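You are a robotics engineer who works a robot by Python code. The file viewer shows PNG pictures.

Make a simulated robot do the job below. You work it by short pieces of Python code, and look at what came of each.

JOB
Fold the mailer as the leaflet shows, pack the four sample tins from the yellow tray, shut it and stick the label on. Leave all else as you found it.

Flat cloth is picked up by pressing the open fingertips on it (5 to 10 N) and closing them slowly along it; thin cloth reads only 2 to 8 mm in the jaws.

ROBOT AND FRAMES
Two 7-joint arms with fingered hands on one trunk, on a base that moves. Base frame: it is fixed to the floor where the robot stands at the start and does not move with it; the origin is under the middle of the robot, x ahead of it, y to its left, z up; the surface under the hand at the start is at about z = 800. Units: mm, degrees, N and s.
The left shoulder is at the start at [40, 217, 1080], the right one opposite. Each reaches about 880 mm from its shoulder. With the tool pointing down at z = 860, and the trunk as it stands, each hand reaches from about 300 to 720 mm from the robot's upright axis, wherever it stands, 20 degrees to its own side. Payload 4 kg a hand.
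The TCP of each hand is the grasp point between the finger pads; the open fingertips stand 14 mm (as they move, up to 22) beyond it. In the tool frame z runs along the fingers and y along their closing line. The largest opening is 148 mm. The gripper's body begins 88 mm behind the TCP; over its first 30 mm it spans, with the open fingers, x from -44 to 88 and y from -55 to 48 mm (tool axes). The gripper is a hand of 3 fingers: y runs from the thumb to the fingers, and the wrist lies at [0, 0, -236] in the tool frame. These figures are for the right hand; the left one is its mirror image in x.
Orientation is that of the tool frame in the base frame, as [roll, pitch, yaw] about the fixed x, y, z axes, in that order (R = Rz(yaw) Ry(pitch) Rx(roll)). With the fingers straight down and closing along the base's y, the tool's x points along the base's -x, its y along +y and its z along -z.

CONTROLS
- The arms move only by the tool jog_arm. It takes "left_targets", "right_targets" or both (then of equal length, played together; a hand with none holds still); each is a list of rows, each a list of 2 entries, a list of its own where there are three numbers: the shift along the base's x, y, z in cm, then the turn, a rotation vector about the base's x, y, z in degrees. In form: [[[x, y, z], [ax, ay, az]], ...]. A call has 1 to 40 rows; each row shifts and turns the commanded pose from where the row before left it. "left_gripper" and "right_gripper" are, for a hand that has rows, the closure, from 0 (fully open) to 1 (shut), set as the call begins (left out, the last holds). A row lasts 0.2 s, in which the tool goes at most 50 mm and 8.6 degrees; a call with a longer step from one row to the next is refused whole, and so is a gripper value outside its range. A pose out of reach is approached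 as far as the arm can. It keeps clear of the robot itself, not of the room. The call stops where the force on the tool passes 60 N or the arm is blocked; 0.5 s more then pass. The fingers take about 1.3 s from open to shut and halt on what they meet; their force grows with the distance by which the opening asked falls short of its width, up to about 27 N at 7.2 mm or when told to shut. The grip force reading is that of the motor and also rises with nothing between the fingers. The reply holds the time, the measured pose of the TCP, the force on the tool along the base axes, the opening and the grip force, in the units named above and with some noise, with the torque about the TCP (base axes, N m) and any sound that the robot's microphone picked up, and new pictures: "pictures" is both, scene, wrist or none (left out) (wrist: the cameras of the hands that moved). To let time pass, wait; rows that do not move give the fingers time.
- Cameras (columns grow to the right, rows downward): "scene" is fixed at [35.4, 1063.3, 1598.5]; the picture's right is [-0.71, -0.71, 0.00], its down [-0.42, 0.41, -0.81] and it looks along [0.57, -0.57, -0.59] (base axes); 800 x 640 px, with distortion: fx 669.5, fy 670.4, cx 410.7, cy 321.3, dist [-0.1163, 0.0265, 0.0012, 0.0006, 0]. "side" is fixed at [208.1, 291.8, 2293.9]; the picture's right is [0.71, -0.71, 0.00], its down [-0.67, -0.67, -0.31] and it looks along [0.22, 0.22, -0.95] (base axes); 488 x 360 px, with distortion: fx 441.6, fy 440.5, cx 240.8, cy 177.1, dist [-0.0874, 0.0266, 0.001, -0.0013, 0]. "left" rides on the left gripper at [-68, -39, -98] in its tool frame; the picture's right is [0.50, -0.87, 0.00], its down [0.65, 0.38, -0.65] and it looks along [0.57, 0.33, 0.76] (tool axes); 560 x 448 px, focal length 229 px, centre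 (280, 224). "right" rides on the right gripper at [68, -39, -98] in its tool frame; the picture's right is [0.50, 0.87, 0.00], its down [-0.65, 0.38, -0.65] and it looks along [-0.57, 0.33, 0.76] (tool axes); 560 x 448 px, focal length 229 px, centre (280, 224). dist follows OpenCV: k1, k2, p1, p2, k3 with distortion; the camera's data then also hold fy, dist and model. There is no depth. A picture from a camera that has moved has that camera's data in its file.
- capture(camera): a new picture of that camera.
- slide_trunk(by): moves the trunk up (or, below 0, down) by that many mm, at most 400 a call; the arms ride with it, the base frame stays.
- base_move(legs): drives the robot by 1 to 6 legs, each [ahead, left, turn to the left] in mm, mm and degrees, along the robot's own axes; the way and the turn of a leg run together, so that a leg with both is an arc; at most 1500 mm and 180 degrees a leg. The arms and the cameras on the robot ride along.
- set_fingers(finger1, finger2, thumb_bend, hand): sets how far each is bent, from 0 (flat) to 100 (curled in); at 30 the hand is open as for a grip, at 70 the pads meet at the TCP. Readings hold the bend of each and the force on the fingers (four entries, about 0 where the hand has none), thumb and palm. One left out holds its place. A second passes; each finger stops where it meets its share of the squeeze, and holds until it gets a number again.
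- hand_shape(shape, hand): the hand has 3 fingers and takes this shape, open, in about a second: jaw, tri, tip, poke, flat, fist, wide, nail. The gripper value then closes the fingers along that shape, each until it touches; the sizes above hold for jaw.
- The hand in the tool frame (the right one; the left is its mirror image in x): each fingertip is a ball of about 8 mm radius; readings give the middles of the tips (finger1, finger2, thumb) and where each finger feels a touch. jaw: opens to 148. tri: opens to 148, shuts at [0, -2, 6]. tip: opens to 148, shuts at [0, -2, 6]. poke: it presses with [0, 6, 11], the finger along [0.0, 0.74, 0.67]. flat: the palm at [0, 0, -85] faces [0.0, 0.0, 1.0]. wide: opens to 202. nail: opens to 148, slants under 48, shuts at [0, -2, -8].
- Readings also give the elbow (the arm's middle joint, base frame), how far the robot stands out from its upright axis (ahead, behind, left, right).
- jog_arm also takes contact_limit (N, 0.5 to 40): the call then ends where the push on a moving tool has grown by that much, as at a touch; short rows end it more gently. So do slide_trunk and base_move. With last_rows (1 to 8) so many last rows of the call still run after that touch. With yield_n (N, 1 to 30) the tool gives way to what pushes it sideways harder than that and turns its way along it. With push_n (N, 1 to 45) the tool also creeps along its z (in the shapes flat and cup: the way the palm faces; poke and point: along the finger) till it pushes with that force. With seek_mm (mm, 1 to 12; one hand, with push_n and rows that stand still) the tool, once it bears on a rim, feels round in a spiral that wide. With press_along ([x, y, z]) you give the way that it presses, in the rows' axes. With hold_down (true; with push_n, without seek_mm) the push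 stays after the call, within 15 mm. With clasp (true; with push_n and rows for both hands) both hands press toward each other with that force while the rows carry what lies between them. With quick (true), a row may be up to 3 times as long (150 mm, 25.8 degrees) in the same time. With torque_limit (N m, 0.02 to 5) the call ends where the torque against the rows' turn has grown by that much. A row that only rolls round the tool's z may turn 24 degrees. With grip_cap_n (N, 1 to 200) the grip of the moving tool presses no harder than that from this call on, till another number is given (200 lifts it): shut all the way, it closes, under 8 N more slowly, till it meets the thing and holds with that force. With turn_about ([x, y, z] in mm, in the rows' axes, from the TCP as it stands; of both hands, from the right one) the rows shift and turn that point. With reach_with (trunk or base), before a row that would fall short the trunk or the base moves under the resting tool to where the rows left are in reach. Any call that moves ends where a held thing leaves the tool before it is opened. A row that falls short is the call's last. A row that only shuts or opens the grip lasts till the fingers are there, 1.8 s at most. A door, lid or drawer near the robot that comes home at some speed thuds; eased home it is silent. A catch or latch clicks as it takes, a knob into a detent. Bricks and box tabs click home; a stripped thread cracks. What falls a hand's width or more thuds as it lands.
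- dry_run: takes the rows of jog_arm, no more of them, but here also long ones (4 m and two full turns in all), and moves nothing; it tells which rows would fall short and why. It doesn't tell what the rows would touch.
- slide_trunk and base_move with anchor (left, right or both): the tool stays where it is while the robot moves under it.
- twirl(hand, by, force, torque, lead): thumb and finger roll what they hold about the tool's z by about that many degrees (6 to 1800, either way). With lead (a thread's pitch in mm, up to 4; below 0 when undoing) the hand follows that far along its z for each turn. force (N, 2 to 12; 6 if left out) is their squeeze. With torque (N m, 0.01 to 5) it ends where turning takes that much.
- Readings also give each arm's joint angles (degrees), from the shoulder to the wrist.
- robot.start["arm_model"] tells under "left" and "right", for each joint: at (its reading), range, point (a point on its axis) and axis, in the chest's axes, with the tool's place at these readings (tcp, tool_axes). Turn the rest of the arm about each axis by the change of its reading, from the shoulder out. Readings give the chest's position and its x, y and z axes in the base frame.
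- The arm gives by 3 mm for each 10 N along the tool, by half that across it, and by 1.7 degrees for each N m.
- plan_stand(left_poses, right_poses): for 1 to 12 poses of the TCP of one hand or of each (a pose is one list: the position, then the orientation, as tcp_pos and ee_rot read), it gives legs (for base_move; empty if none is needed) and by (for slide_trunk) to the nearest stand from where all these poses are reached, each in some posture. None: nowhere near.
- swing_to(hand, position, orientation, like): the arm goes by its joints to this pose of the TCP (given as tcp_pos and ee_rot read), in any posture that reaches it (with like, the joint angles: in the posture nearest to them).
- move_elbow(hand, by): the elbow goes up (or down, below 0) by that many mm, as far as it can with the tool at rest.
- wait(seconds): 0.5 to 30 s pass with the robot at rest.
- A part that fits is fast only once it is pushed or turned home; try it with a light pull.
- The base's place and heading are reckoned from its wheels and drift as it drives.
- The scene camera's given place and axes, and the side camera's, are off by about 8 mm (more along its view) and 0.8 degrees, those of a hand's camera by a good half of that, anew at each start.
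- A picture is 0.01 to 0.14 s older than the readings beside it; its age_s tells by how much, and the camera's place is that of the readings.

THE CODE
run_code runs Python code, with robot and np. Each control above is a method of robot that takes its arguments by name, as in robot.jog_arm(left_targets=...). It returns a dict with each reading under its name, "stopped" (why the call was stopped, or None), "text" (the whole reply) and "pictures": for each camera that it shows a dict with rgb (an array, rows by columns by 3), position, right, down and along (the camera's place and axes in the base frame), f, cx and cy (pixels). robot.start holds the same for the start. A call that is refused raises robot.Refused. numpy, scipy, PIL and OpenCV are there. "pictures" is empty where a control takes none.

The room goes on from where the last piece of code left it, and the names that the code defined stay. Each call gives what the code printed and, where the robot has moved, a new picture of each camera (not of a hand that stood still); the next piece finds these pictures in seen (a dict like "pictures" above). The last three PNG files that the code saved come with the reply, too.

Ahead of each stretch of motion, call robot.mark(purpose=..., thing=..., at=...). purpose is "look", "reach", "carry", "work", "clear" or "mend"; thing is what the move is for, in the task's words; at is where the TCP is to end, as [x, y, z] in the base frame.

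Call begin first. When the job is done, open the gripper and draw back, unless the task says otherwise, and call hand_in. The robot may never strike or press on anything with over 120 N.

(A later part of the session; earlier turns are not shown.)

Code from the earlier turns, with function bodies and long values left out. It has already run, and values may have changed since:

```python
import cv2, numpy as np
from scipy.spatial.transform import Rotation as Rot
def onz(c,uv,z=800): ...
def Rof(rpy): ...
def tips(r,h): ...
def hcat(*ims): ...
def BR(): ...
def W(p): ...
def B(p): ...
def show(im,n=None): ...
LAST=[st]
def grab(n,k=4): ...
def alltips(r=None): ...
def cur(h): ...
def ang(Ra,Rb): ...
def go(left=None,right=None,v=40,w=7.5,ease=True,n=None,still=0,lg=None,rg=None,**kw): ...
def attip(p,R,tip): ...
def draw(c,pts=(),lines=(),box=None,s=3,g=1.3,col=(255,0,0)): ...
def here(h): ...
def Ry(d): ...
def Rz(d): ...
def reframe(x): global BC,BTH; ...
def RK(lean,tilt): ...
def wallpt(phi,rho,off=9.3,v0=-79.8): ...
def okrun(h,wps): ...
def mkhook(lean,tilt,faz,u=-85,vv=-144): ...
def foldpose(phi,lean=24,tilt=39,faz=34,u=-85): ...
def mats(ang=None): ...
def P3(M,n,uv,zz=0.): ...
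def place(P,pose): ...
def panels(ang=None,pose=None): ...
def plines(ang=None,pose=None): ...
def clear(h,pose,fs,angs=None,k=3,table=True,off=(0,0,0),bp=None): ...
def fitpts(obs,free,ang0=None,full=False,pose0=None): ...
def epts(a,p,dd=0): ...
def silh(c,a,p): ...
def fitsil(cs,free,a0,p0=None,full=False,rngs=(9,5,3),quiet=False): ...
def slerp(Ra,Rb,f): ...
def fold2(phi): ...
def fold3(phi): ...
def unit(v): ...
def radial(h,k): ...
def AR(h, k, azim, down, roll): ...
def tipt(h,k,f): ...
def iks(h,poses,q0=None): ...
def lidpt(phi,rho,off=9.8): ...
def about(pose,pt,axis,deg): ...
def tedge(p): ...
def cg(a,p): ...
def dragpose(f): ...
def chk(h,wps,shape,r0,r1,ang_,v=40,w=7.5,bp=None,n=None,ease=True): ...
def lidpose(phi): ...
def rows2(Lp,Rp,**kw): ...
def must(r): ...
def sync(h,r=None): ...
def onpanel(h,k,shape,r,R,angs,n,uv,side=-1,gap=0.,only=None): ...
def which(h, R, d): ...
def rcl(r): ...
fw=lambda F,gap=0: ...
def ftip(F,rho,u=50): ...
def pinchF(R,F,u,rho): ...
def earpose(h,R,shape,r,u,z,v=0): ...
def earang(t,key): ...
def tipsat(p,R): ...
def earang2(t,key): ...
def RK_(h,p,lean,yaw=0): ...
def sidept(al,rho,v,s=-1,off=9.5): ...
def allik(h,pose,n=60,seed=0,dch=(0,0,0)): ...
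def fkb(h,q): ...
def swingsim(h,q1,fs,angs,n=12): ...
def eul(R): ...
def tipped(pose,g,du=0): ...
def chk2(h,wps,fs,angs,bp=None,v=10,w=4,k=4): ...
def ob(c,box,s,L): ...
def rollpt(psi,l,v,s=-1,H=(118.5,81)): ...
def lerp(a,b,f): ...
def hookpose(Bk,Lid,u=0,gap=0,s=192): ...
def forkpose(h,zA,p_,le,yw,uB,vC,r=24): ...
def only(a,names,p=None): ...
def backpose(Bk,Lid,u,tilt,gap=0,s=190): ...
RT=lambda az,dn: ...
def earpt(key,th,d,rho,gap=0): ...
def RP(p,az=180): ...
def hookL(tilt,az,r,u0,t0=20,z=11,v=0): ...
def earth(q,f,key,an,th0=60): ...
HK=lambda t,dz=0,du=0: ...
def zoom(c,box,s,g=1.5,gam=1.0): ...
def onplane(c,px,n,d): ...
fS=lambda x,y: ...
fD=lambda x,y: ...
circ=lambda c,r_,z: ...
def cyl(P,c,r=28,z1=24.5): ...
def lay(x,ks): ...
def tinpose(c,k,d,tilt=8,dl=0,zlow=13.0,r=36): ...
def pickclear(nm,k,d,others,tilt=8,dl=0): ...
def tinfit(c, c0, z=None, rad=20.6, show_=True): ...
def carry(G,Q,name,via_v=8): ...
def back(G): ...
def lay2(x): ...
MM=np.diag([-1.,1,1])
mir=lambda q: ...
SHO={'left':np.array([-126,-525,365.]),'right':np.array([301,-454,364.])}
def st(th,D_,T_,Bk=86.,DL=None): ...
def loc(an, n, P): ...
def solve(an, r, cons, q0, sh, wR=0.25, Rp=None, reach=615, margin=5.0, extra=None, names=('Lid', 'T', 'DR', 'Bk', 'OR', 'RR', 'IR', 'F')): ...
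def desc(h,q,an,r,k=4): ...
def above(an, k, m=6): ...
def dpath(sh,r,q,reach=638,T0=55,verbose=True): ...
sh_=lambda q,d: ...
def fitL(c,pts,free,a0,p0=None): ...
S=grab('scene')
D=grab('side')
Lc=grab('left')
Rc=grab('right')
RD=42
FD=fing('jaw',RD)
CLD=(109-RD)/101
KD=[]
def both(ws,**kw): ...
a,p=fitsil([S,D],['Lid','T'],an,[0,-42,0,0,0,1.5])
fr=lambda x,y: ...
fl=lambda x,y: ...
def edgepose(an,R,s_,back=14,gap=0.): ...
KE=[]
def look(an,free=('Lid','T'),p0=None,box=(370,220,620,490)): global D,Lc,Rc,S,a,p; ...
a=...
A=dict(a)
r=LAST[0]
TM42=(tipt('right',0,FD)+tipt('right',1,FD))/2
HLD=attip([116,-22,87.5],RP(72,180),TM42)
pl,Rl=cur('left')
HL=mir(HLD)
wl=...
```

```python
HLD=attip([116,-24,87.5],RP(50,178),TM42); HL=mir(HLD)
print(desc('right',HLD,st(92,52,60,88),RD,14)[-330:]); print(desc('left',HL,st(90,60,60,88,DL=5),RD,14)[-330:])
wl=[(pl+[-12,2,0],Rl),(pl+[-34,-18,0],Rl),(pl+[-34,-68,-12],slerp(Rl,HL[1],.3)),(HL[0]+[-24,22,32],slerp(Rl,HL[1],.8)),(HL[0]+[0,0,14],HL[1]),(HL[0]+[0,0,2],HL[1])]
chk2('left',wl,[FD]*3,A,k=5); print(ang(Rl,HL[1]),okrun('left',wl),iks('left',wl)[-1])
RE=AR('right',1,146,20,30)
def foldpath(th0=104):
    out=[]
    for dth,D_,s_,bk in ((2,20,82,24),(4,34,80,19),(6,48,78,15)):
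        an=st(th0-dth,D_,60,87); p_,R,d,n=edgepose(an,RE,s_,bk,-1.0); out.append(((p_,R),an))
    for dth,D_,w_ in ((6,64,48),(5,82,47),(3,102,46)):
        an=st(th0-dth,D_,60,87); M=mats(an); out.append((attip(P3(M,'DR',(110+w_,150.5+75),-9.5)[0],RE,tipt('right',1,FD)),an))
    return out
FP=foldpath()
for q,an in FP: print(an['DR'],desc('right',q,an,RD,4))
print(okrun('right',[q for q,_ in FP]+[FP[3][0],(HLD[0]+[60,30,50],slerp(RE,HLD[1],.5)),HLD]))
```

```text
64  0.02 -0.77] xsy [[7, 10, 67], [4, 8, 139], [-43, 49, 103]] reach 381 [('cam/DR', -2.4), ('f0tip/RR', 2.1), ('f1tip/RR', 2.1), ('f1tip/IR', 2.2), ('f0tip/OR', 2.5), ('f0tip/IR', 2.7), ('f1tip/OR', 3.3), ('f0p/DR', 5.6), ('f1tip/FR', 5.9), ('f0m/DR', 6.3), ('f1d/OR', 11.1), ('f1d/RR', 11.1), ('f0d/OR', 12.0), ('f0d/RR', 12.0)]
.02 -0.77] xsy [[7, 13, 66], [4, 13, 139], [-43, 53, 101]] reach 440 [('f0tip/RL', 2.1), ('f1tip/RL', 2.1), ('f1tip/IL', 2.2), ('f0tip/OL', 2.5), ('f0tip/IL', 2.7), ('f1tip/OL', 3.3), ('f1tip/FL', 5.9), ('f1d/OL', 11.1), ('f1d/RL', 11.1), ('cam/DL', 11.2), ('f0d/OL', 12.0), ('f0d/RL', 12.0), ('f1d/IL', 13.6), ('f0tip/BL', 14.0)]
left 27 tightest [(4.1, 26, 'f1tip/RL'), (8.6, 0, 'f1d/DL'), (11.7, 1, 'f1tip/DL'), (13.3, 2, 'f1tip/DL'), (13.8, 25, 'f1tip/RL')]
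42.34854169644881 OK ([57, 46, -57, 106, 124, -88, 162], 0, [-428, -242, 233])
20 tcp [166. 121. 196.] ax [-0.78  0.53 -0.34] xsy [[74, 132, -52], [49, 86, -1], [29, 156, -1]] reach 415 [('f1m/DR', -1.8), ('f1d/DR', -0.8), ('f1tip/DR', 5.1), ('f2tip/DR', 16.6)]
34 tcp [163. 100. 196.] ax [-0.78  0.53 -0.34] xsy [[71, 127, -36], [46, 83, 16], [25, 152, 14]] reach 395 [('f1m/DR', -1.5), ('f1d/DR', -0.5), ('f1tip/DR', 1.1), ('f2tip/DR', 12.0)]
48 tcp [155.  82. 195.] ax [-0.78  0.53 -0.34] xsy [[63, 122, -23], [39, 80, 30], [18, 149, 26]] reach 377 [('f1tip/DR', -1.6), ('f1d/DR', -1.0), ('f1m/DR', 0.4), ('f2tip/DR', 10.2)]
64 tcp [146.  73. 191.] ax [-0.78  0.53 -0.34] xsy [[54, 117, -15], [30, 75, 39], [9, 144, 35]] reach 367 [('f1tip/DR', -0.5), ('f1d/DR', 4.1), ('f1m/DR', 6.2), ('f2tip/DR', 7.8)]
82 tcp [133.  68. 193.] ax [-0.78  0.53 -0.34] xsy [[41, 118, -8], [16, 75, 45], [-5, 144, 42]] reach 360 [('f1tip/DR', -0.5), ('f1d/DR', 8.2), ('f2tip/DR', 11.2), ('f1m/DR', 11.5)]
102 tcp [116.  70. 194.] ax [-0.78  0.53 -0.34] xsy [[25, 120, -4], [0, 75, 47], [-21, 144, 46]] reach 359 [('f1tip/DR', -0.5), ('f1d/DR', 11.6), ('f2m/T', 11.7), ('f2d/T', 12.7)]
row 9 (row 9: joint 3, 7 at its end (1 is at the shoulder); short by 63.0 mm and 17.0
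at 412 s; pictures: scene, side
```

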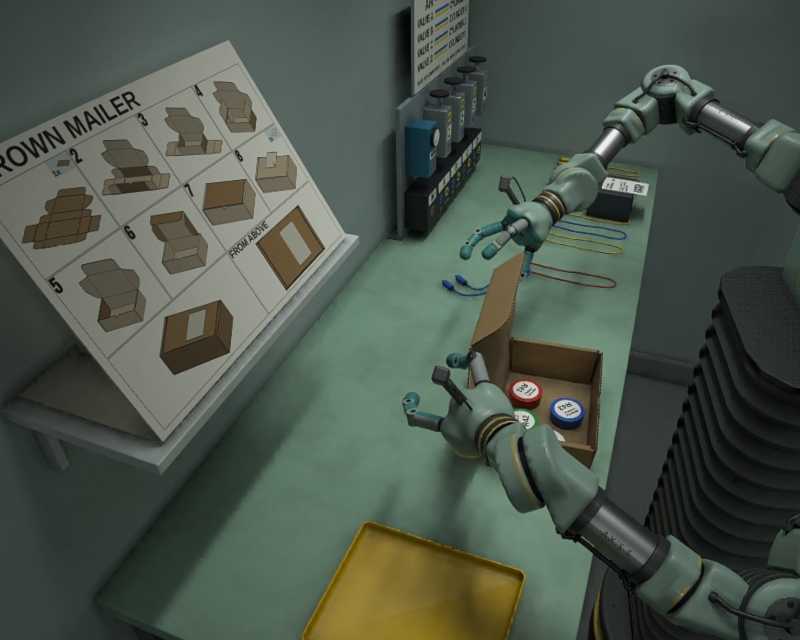

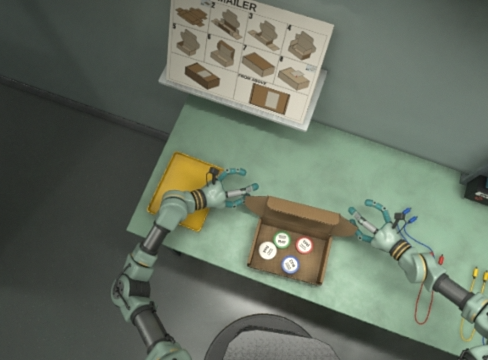

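```python
DV=65; shv=lambda q:sh_(q,[0,DV,0]); RK=KD[2][1]
def foldpath(th0=106,R=RK):
    out=[]
    for dth,D_,w_,s_,gap,yw in ((0,8,55,78,1.5,0),(4,20,53,76,-.5,0),(6,35,51,75,-.5,0),(7,52,49,75,-.5,2),(6,70,47,75,-.5,6),(5,86,46,75,-.5,10),(3,103,45,75,-.5,14)):
        an=st(th0-dth,D_,60,86.5); M=mats(an); out.append((attip(P3(M,'DR',(110+w_,150.5+s_),-10-gap)[0],Rz(-yw)@R,tipt('right',1,FD)),an))
    return out
FP=foldpath()
for q,an in FP: print(an['DR'],desc('right',q,an,RD,3))
pr,Rr_=cur('right'); waitR=shv(sh_(FP[0][0],[24,8,0]))
wr=[(pr+[14,14,0],slerp(Rr_,RK,.2)),waitR]
HLR=attip([116,-30,87.5],RP(56,172),TM42); print(desc('right',HLR,st(95,52,60,88),RD,14)[-330:])
seq=wr+[shv(q) for q,_ in FP]+[shv(FP[3][0]),shv((HLR[0]+[70,40,55],slerp(RK,HLR[1],.4))),shv(HLR)]
print(okrun('right',seq)); 
for x in iks('right',seq): print(x)
print(okrun('left',wl+[shv(HL),shv(sh_(HL,[-40,10,40])),shv(mir(sh_(FP[0][0],[34,-20,0])))]+[shv(mir(q)) for q,_ in FP]))
```

```text
8 tcp [159. 121. 188.] ax [-0.9   0.19 -0.39] xsy [[48, 137, -46], [56, 78, -4], [26, 138, 23]] reach 494 [('f1tip/DR', 0.2), ('f1d/DR', 0.6), ('f1m/DR', 4.0)]
20 tcp [156. 102. 190.] ax [-0.9   0.19 -0.39] xsy [[45, 131, -37], [53, 76, 9], [23, 138, 32]] reach 475 [('f1tip/DR', -0.5), ('f1d/DR', 0.6), ('f1m/DR', 4.1)]
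35 tcp [151.  87. 192.] ax [-0.9   0.19 -0.39] xsy [[40, 129, -26], [47, 75, 21], [17, 137, 42]] reach 459 [('f1tip/DR', -0.5), ('f1d/DR', 3.7), ('f1m/DR', 6.8)]
52 tcp [142.  75. 193.] ax [-0.89  0.22 -0.39] xsy [[32, 128, -16], [38, 75, 33], [7, 138, 51]] reach 438 [('f1tip/DR', -0.5), ('f1d/DR', 7.1), ('f1m/DR', 10.3)]
70 tcp [130.  69. 195.] ax [-0.87  0.28 -0.39] xsy [[23, 129, -7], [25, 75, 41], [-6, 138, 58]] reach 415 [('f1tip/DR', -0.5), ('f1d/DR', 9.9), ('f1m/DR', 14.1)]
86 tcp [119.  66. 197.] ax [-0.85  0.34 -0.39] xsy [[15, 130, -2], [13, 75, 45], [-19, 138, 61]] reach 396 [('f1tip/DR', -0.5), ('f0tip/Lid', 5.2), ('f0tip/DR', 5.2)]
103 tcp [106.  69. 198.] ax [-0.83  0.4  -0.39] xsy [[5, 131, 1], [-1, 75, 46], [-33, 138, 62]] reach 383 [('f0tip/Lid', -4.5), ('f0tip/DR', -4.5), ('f1tip/DR', -0.5)]
  0.08 -0.83] xsy [[10, 6, 73], [0, 0, 145], [-46, 39, 105]] reach 363 [('cam/DR', 1.5), ('f0tip/OR', 2.2), ('f0tip/RR', 2.2), ('f1tip/RR', 2.4), ('f1tip/IR', 2.4), ('f0tip/IR', 4.3), ('f1tip/OR', 5.2), ('f1tip/FR', 7.2), ('f1d/OR', 11.5), ('f1d/RR', 11.5), ('f1d/IR', 12.4), ('f1tip/F', 12.7), ('f0p/DR', 13.7), ('f0d/OR', 14.4)]
OK
([76, 61, -87, 102, -66, 19, -77], 0, [553, -170, 316])
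([73, 47, -73, 68, -58, 65, -134], 0, [490, -114, 291])
([72, 46, -73, 72, -59, 60, -129], 0, [487, -113, 289])
([72, 49, -74, 79, -59, 56, -125], 0, [501, -124, 290])
([71, 51, -74, 84, -60, 53, -121], 0, [509, -130, 290])
([71, 52, -75, 90, -61, 47, -114], 0, [517, -137, 292])
([73, 54, -78, 96, -65, 37, -102], 0, [523, -141, 298])
([76, 54, -84, 101, -72, 28, -87], 0, [524, -139, 310])
([82, 53, -92, 104, -83, 20, -67], 0, [519, -131, 329])
([72, 52, -76, 90, -61, 46, -114], 0, [518, -137, 294])
([82, 61, -90, 105, -74, 44, -82], 0, [552, -165, 333])
([92, 45, -105, 109, -98, 51, -29], 0, [479, -98, 364])
OK
at 412 s; pictures: scene, side
```

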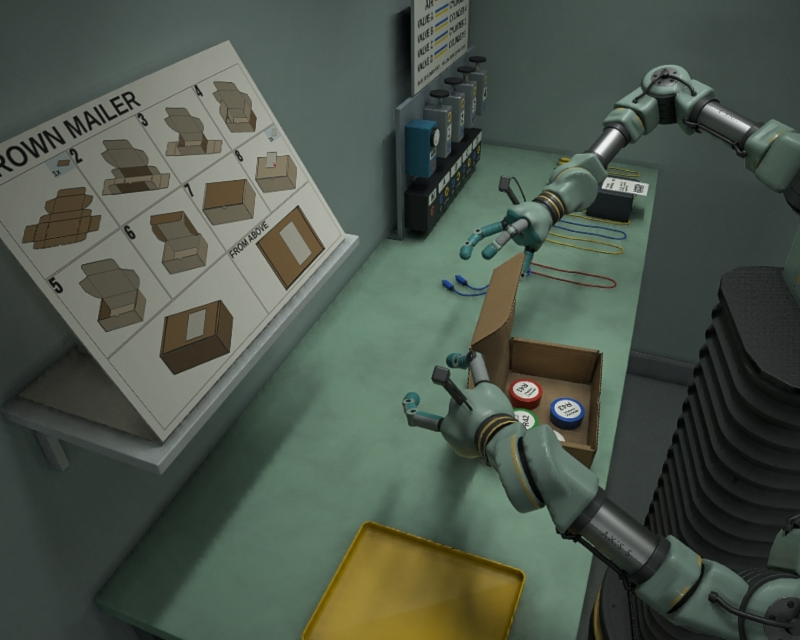

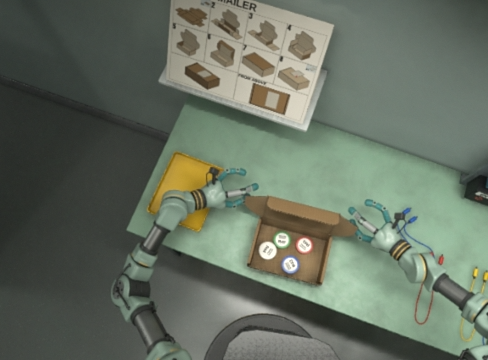

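```python
import inspect, linecache
import re
ks=sorted([k for k in linecache.cache if re.match(r'code\d+$',k)],key=lambda k:int(k[4:]))
print(ks[-8:])
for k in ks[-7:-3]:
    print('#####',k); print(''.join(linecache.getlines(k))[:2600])
look(A,free=('Lid','T','DR','DL'))
print(a,p)
```

```text
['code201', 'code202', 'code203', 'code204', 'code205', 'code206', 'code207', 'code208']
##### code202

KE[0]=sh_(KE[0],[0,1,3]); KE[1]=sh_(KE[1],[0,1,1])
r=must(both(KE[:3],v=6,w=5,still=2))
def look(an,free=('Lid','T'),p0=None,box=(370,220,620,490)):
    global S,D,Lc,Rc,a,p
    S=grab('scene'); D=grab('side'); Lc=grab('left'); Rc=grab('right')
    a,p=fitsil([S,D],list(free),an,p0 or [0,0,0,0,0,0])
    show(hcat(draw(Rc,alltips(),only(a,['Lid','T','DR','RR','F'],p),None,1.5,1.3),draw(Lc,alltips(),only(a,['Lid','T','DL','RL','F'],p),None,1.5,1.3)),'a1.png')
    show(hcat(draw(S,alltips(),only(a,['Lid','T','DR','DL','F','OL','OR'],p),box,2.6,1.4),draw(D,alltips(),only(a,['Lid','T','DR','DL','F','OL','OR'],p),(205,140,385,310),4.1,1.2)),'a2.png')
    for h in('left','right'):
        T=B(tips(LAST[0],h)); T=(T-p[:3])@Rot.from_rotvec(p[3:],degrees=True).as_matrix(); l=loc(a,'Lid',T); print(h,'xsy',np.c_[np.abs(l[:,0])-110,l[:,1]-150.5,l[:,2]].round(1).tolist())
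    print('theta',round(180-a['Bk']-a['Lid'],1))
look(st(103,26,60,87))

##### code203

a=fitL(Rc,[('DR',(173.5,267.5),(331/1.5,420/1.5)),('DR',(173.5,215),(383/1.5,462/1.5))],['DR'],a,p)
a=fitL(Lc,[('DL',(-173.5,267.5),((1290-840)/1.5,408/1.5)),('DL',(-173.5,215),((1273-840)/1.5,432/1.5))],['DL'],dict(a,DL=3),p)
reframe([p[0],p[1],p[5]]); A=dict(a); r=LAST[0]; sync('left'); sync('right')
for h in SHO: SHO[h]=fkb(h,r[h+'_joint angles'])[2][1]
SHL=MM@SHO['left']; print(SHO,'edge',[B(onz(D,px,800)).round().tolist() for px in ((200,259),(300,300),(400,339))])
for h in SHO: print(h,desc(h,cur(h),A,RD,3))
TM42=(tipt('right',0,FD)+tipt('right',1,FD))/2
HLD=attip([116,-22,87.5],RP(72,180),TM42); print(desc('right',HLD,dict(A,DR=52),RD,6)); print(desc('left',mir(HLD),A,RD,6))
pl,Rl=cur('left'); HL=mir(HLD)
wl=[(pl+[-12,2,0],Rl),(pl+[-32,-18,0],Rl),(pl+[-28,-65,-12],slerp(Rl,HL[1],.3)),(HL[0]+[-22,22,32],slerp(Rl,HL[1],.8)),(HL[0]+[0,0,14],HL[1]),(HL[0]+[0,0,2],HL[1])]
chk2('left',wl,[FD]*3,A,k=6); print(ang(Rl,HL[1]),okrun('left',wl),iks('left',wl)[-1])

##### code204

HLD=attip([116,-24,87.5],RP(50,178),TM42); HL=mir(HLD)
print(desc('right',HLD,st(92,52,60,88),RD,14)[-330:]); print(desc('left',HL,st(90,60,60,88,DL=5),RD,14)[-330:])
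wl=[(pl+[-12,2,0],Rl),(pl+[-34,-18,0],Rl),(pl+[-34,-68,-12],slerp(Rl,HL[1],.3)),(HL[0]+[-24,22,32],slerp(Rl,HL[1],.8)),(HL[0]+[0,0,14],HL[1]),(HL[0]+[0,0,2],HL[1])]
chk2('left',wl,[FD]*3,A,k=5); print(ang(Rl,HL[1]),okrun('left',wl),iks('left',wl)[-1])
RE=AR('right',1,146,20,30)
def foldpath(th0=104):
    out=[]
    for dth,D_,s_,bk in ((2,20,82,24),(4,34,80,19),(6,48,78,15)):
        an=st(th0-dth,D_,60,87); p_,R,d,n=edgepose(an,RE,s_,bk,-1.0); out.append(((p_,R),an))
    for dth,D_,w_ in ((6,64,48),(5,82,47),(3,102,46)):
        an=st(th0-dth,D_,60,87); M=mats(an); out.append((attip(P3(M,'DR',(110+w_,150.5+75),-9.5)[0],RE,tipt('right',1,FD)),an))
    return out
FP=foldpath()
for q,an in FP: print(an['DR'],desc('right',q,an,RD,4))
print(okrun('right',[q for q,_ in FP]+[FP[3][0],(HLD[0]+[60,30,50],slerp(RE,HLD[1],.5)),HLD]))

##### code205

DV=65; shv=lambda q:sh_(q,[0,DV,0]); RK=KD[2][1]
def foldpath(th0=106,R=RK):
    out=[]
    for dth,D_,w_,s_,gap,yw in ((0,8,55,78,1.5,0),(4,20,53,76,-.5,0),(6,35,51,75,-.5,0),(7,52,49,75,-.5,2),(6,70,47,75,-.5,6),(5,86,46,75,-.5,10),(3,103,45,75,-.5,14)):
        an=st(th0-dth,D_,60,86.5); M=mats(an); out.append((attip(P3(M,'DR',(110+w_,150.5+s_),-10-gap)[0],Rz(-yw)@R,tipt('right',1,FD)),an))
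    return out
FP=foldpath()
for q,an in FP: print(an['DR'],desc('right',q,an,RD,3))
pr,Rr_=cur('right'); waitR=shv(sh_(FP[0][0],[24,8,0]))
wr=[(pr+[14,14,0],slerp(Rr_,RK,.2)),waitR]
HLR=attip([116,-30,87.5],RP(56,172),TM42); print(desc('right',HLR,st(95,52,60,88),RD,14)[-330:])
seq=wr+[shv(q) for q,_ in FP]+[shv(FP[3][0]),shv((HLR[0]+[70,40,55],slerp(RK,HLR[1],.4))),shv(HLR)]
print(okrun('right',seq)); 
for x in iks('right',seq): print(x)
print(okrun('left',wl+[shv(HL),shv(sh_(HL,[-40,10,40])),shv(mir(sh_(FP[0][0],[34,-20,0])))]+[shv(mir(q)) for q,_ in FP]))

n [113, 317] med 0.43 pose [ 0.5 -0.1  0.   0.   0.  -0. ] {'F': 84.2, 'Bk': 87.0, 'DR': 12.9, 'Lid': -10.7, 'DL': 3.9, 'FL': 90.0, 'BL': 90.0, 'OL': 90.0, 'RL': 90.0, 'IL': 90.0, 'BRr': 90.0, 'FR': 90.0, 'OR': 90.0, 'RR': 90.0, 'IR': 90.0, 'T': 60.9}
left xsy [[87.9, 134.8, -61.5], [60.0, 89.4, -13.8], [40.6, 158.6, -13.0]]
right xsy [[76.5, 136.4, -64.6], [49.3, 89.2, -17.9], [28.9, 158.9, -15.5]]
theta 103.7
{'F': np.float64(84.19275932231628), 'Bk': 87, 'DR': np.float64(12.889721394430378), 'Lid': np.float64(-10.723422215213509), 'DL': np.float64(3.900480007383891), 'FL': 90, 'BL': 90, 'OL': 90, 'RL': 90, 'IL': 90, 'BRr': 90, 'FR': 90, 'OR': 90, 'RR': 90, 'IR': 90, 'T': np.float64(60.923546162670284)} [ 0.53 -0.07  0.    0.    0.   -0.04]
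at 412 s; pictures: a1.png, a2.png
```

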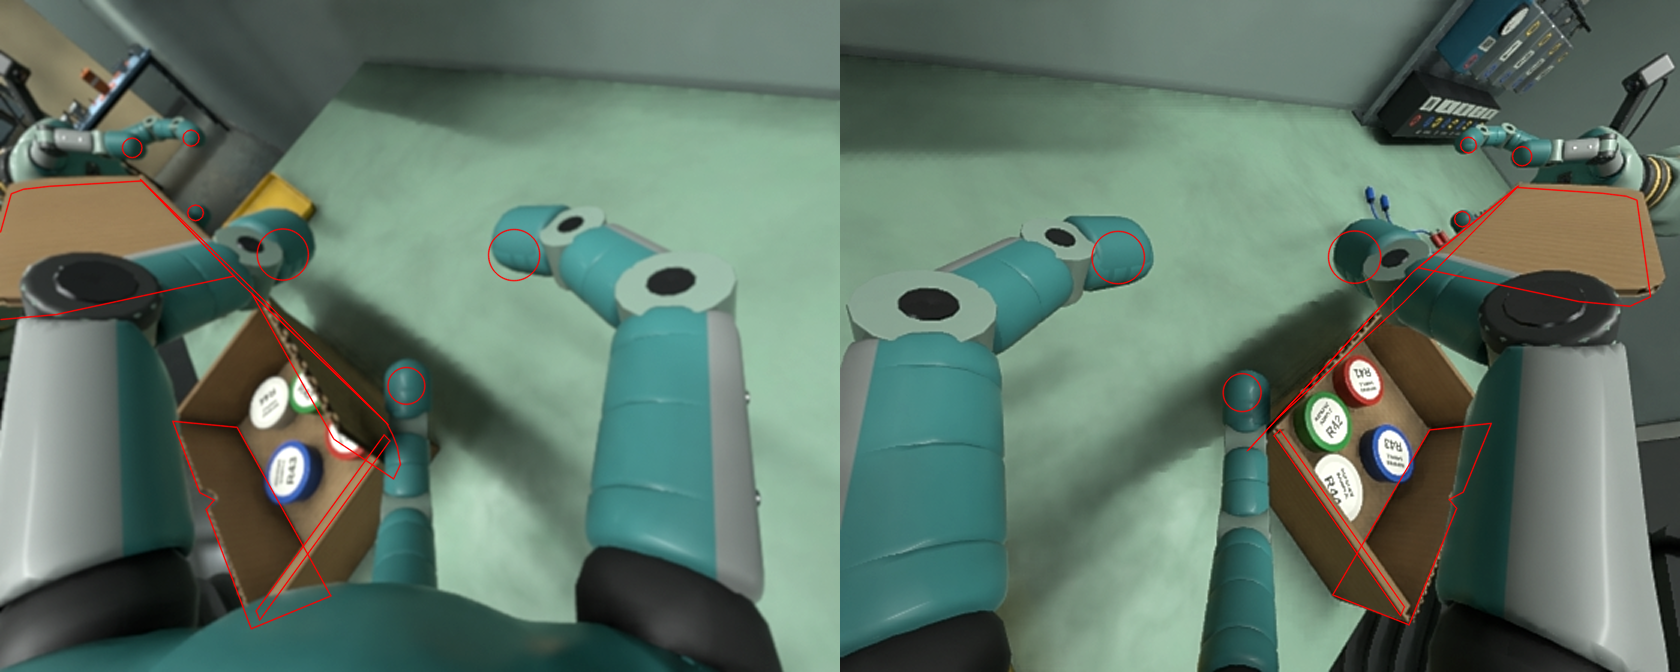

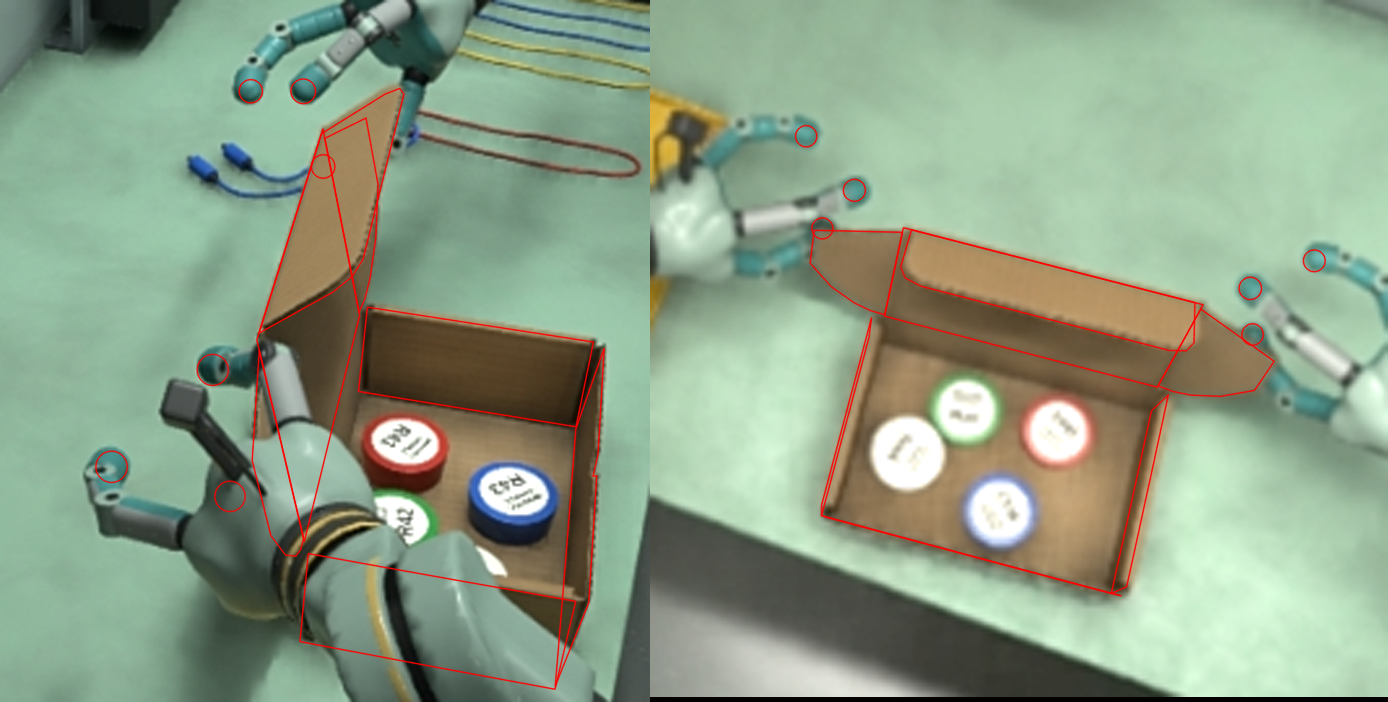

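```python
print(desc('left',HL,A,RD,8)); print(desc('right',waitR,A,RD,3))
chk2('right',wr,[FD]*3,A,k=3)
robot.mark(purpose='reach',thing='mailer, top of left side wall (to hold it)',at=W(HL[0]).round().tolist())
r=must(go(left=wl[:-1],right=wr,lg=CLD,rg=rcl(RD),v=30,w=7))
look(A,free=('Lid','DL'))
```

```text
tcp [-104.  -24.  106.] ax [ 0.64  0.02 -0.77] xsy [[7, -4, 69], [4, -21, 139], [-43, 27, 112]] reach 440 [('f0tip/RL', 2.1), ('f1tip/RL', 2.1), ('f1tip/IL', 2.2), ('f0tip/OL', 2.5), ('f0tip/IL', 2.7), ('f1tip/OL', 3.3), ('f1tip/FL', 5.9), ('f1d/OL', 11.1)]
tcp [183. 194. 188.] ax [-0.9   0.19 -0.39] xsy [[72, 152, -122], [80, 95, -78], [49, 156, -54]] reach 570 [('f2tip/DR', 58.2), ('f2m/DR', 58.3), ('f2d/DR', 58.5)]
right 9 tightest [(11.7, 0, 'f1m/DR'), (23.0, 1, 'f1m/DR'), (31.4, 2, 'f1m/DR')]
t 415.1 stopped None []
  left tcp [-102.1  -22.7  122.2] F [ 0.29 -0.29  0.2 ]  w 67.2 wide ff [0.0, 0.0, 0.0, 0.0, 0.0, 0.0] 
     tips [[-115.2, 12.7, 103.8], [-112.8, -59.1, 104.5], [-65.6, -21.0, 143.9]] q [60, 47, -58, 108, 124, -87, 164] el [-431. -236.  245.] touch None
  right tcp [185.1 192.7 188.3] F [-0.39 -0.47 -0.3 ]  w 67.6 jaw ff [0.0, 0.0, 0.1, 0.0, 0.0, 0.0] 
     tips [[185.5, 234.1, 194.0], [192.9, 176.7, 149.6], [161.6, 168.9, 214.1]] q [72, 48, -72, 69, -59, 65, -133] el [ 493. -121.  294.] touch None
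n [142, 288] med 0.44 pose [ 3.9 -0.   0.   0.   0.   0.3] {'F': 84.2, 'Bk': 87.0, 'DR': 10.9, 'Lid': -15.6, 'DL': -0.2, 'FL': 90.0, 'BL': 90.0, 'OL': 90.0, 'RL': 90.0, 'IL': 90.0, 'BRr': 90.0, 'FR': 90.0, 'OR': 90.0, 'RR': 90.0, 'IR': 90.0, 'T': 61.1}
left xsy [[8.4, 6.1, 72.2], [6.4, -16.0, 140.2], [-40.8, 33.1, 117.0]]
right xsy [[72.1, 161.0, -106.1], [79.1, 100.9, -66.1], [47.9, 159.3, -38.4]]
theta 108.6
at 415 s; pictures: scene, right, left, side, a1.png, a2.png
```

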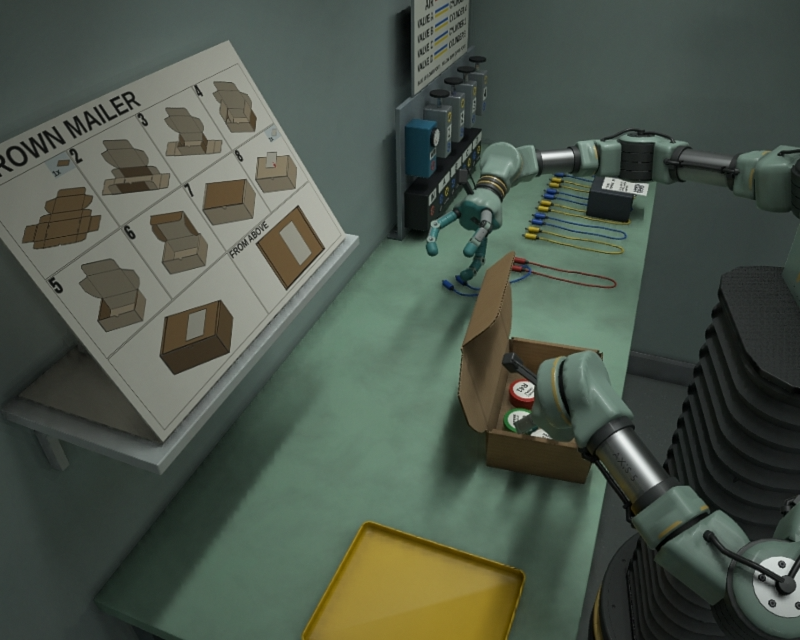

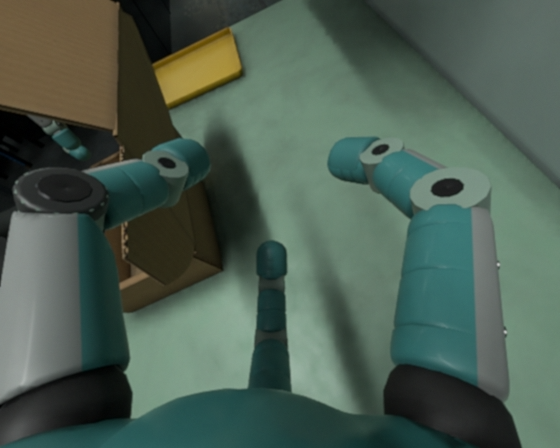

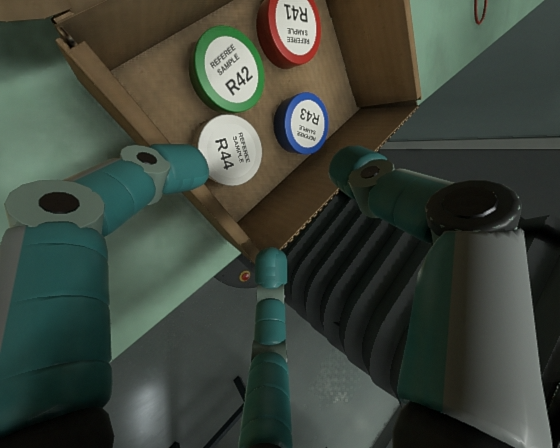

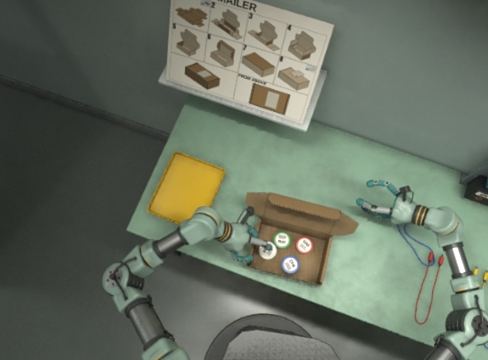

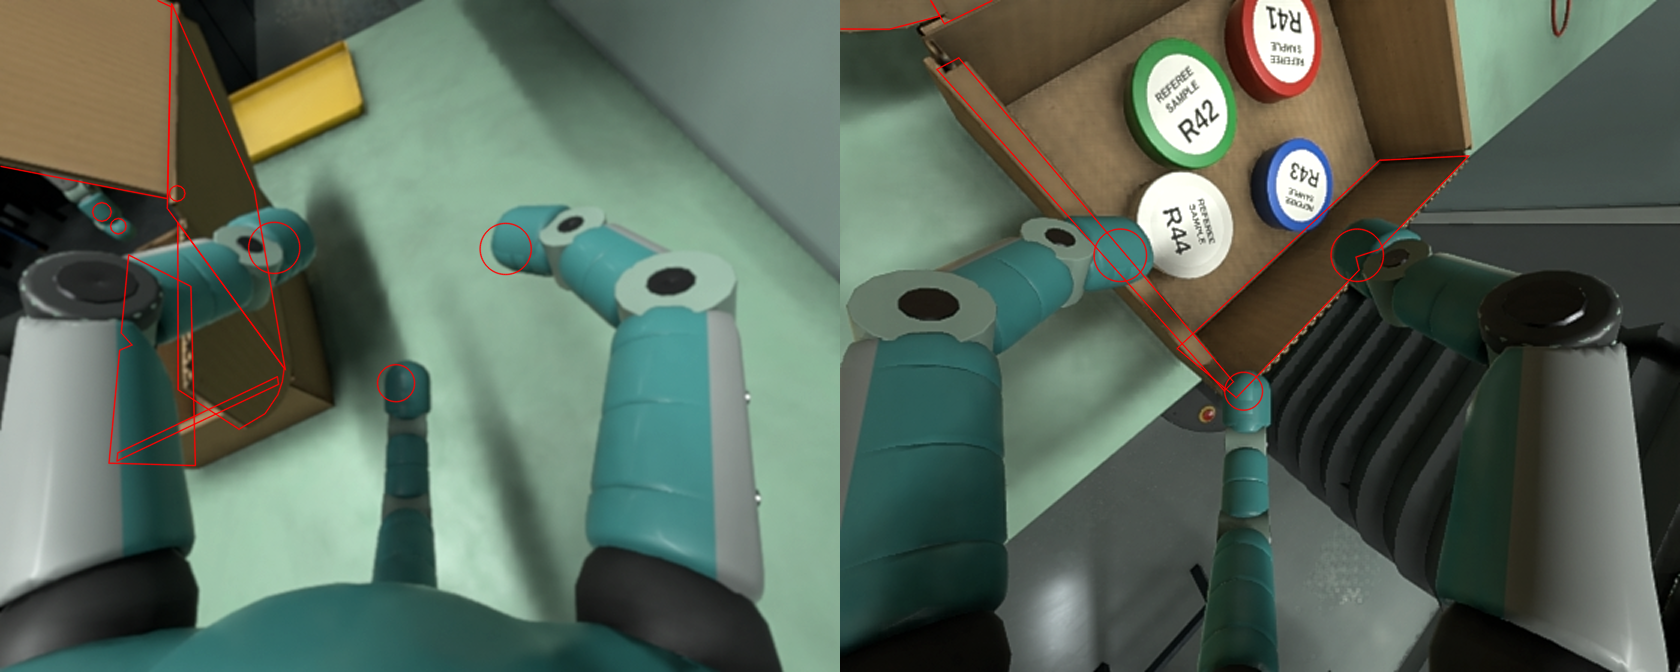

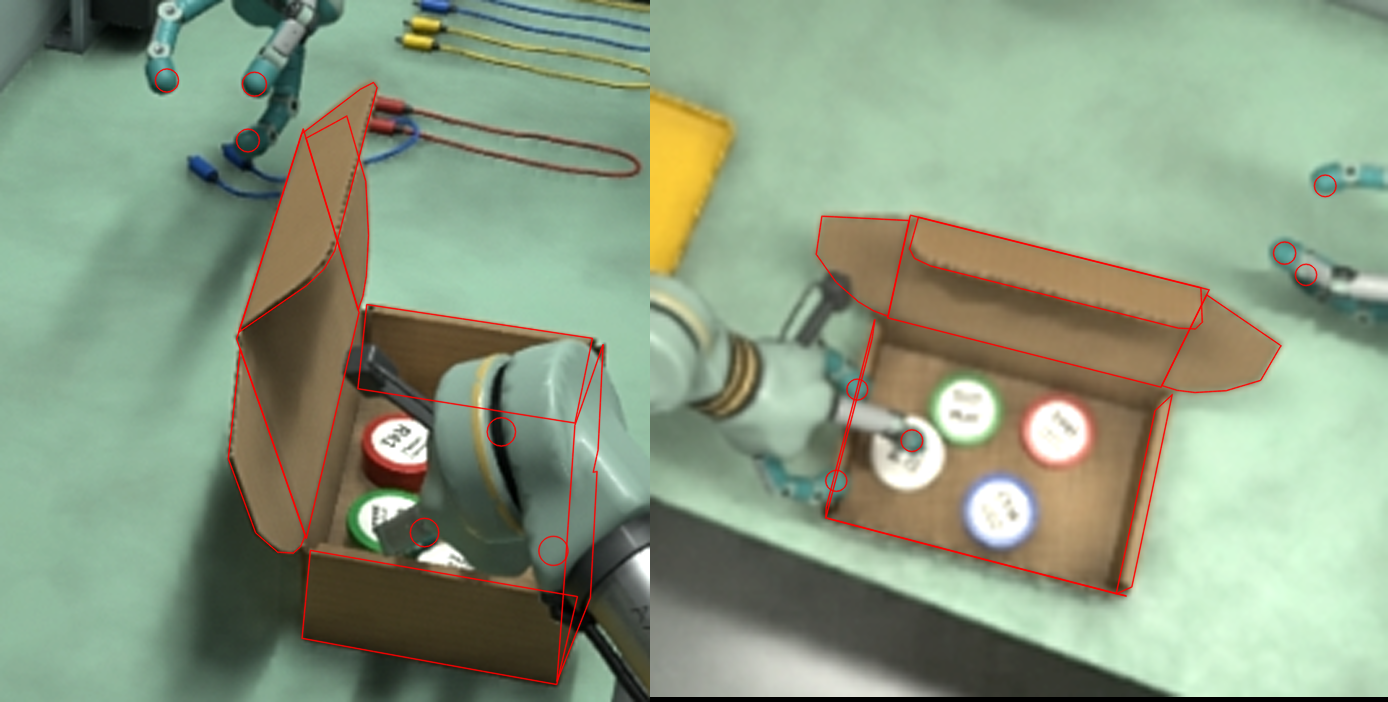

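```python
A=dict(a,DL=1)
print([j['range'] for j in robot.start['arm_model']['left']['joints']] if 'joints' in robot.start['arm_model']['left'] else robot.start['arm_model']['left'].keys())
z6=np.zeros(6)
T=B(tips(LAST[0],'left')); print(T.round(1)); print(cur('left')[0], ang(cur('left')[1],BR().T@Rof(LAST[0]['left_ee_rot'])))
pts=np.array([[T[0][0],T[0][1],77],[T[1][0],T[1][1],77]])
show(draw(Lc,W(pts),only(A,['RL','F','DL','OR'],z6),None,2.2,1.3),'a1.png')
print(iks('left',[HL,shv(HL)]))
print(desc('left',HL,A,RD,20)[-500:])
```

```text
dict_keys(['at', 'range', 'point', 'axis', 'slides', 'tcp', 'tool_axes'])
[[-115.2   12.7  103.8]
 [-112.8  -59.1  104.5]
 [ -65.6  -21.   143.9]]
[-103.78  -23.57  119.59] 0.5485467579845539
[([58, 46, -58, 106, 124, -87, 161], 0, [-429, -242, 235]), ([62, 39, -59, 90, 127, -92, 155], 0, [-394, -202, 239])]
tcp [-104.  -24.  106.] ax [ 0.64  0.02 -0.77] xsy [[7, -10, 68], [4, -33, 137], [-43, 18, 114]] reach 440 [('f0tip/RL', 2.1), ('f1tip/RL', 2.1), ('f1tip/IL', 2.2), ('f0tip/OL', 2.5), ('f0tip/IL', 2.7), ('f1tip/OL', 3.3), ('f1tip/FL', 5.9), ('f1d/OL', 11.1), ('f1d/RL', 11.1), ('f0d/OL', 12.0), ('f0d/RL', 12.0), ('f1d/IL', 13.6), ('f0tip/BL', 13.7), ('f0d/IL', 15.2), ('f1d/FL', 15.3), ('f1m/OL', 15.7), ('f1m/RL', 15.7), ('f0m/OL', 17.1), ('f0m/RL', 17.1), ('f1tip/F', 17.4)]
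at 415 s; pictures: a1.png
```

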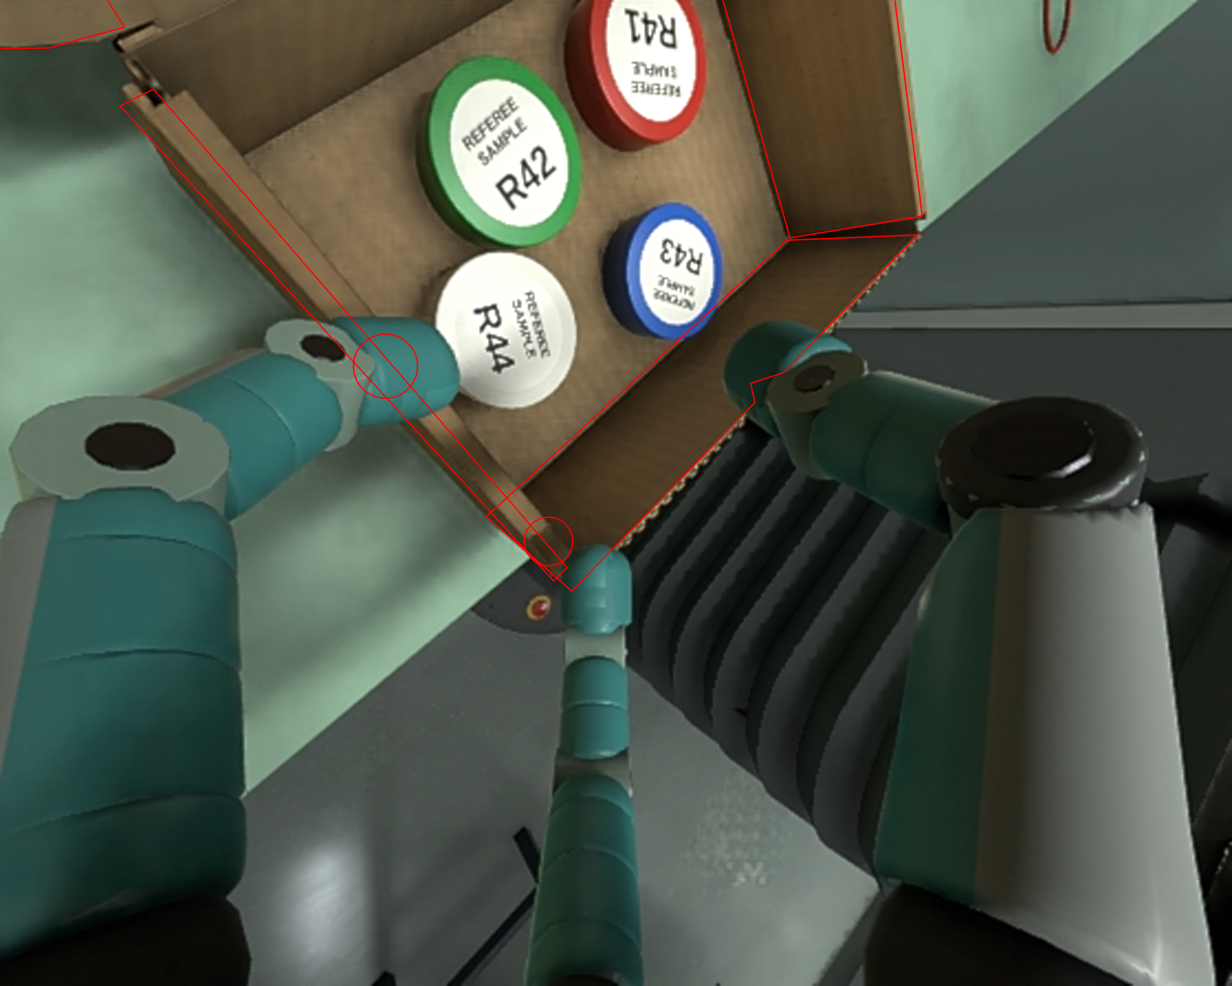

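```python
print(np.round(robot.start['arm_model']['left']['range']).tolist())
HL=mir(attip([117,-24,87.5],RP(50,179.5),TM42))
robot.mark(purpose='work',thing='mailer (press its left wall, slide it back from the table edge)',at=W(shv(HL)[0]).round().tolist())
r=must(go(left=[sh_(HL,[0,0,-1])],v=8,w=4))
r=must(go(left=here('left'),n=6,push_n=18,press_along=[0,0,-1],hold_down=True))
```

```text
[[-66.0, 170.0], [-23.0, 147.0], [-147.0, 147.0], [2.0, 144.0], [-164.0, 164.0], [-164.0, 164.0], [-172.0, 172.0]]
t 416.2 stopped None []
  left tcp [-104.1  -23.9  105.3] F [0.67 0.54 1.  ]  w 67.2 wide ff [0.1, 0.0, 0.0, 0.0, 0.0, 0.1] 
     tips [[-116.1, 11.8, 86.8], [-115.8, -60.0, 87.7], [-67.5, -23.3, 127.0]] q [58, 46, -58, 107, 124, -87, 161] el [-429. -241.  235.] touch None
t 418.0 stopped None []
  left tcp [-103.4  -24.1  101.6] F [-2.71 -0.4  13.01] mean w 66.1 wide ff [9.4, 10.1, 0.0, 0.0, 0.0, 0.0] 
     tips [[-114.8, 11.7, 85.3], [-113.2, -59.9, 85.7], [-66.9, -23.5, 123.3]] q [58, 46, -58, 106, 123, -87, 160] el [-431. -243.  233.] touch [(0, [-111.3, 9.2, 76.2], [3.5, -2.5, -9.1]), (1, [-111.1, -58.1, 76.3], [2.1, 1.8, -9.4])]
at 418 s; pictures: scene, left, side
```

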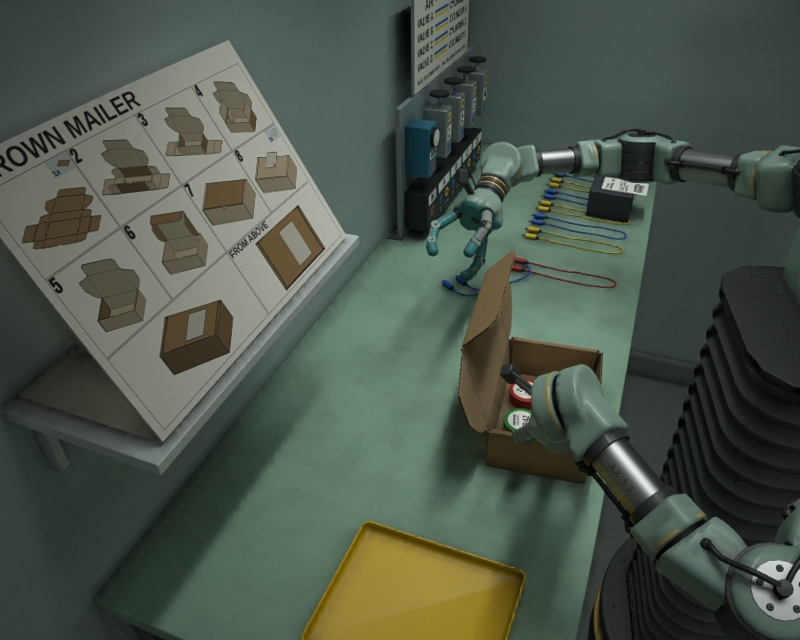

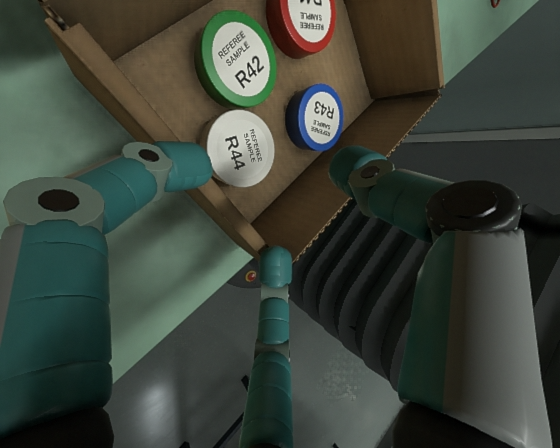

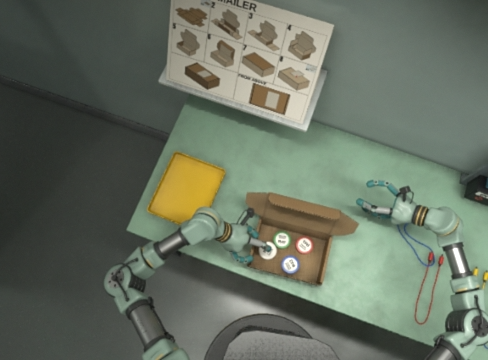

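```python
c0=cur('left'); print(c0[0])
r=must(go(left=[sh_(c0,[-1.5,DV+1,0])],v=9,w=4,still=2,push_n=17,press_along=[0,0,-1],hold_down=True))
look(A,free=('Lid','DR'),p0=[0,DV,0,0,0,0],box=(340,200,590,470))
```

```text
[-101.58  -23.98   96.59]
t 421.1 stopped None []
  left tcp [-104.4   41.9  100.8] F [ 0.86 -4.39 12.66] mean w 67.6 wide ff [13.6, 0.0, 0.1, 0.1, 0.0, 0.0] 
     tips [[-116.0, 78.3, 84.9], [-116.9, 5.6, 81.1], [-67.8, 42.2, 122.5]] q [62, 39, -60, 90, 126, -90, 153] el [-397. -206.  240.] touch [(0, [-117.8, 80.8, 78.4], [-1.8, 2.5, -6.5])]
n [173, 270] med 0.54 pose [ -8.7  32.5   0.    0.    0.  -11.9] {'F': 84.2, 'Bk': 87.0, 'DR': 10.6, 'Lid': -16.3, 'DL': 1.0, 'FL': 90.0, 'BL': 90.0, 'OL': 90.0, 'RL': 90.0, 'IL': 90.0, 'BRr': 90.0, 'FR': 90.0, 'OR': 90.0, 'RR': 90.0, 'IR': 90.0, 'T': 61.1}
left xsy [[3.9, -9.4, 57.5], [-10.2, -36.4, 123.2], [-50.4, 17.6, 93.7]]
right xsy [[37.3, 163.5, -106.9], [56.2, 103.8, -70.4], [27.4, 159.6, -35.7]]
theta 109.3
at 421 s; pictures: scene, left, side, a1.png, a2.png
```

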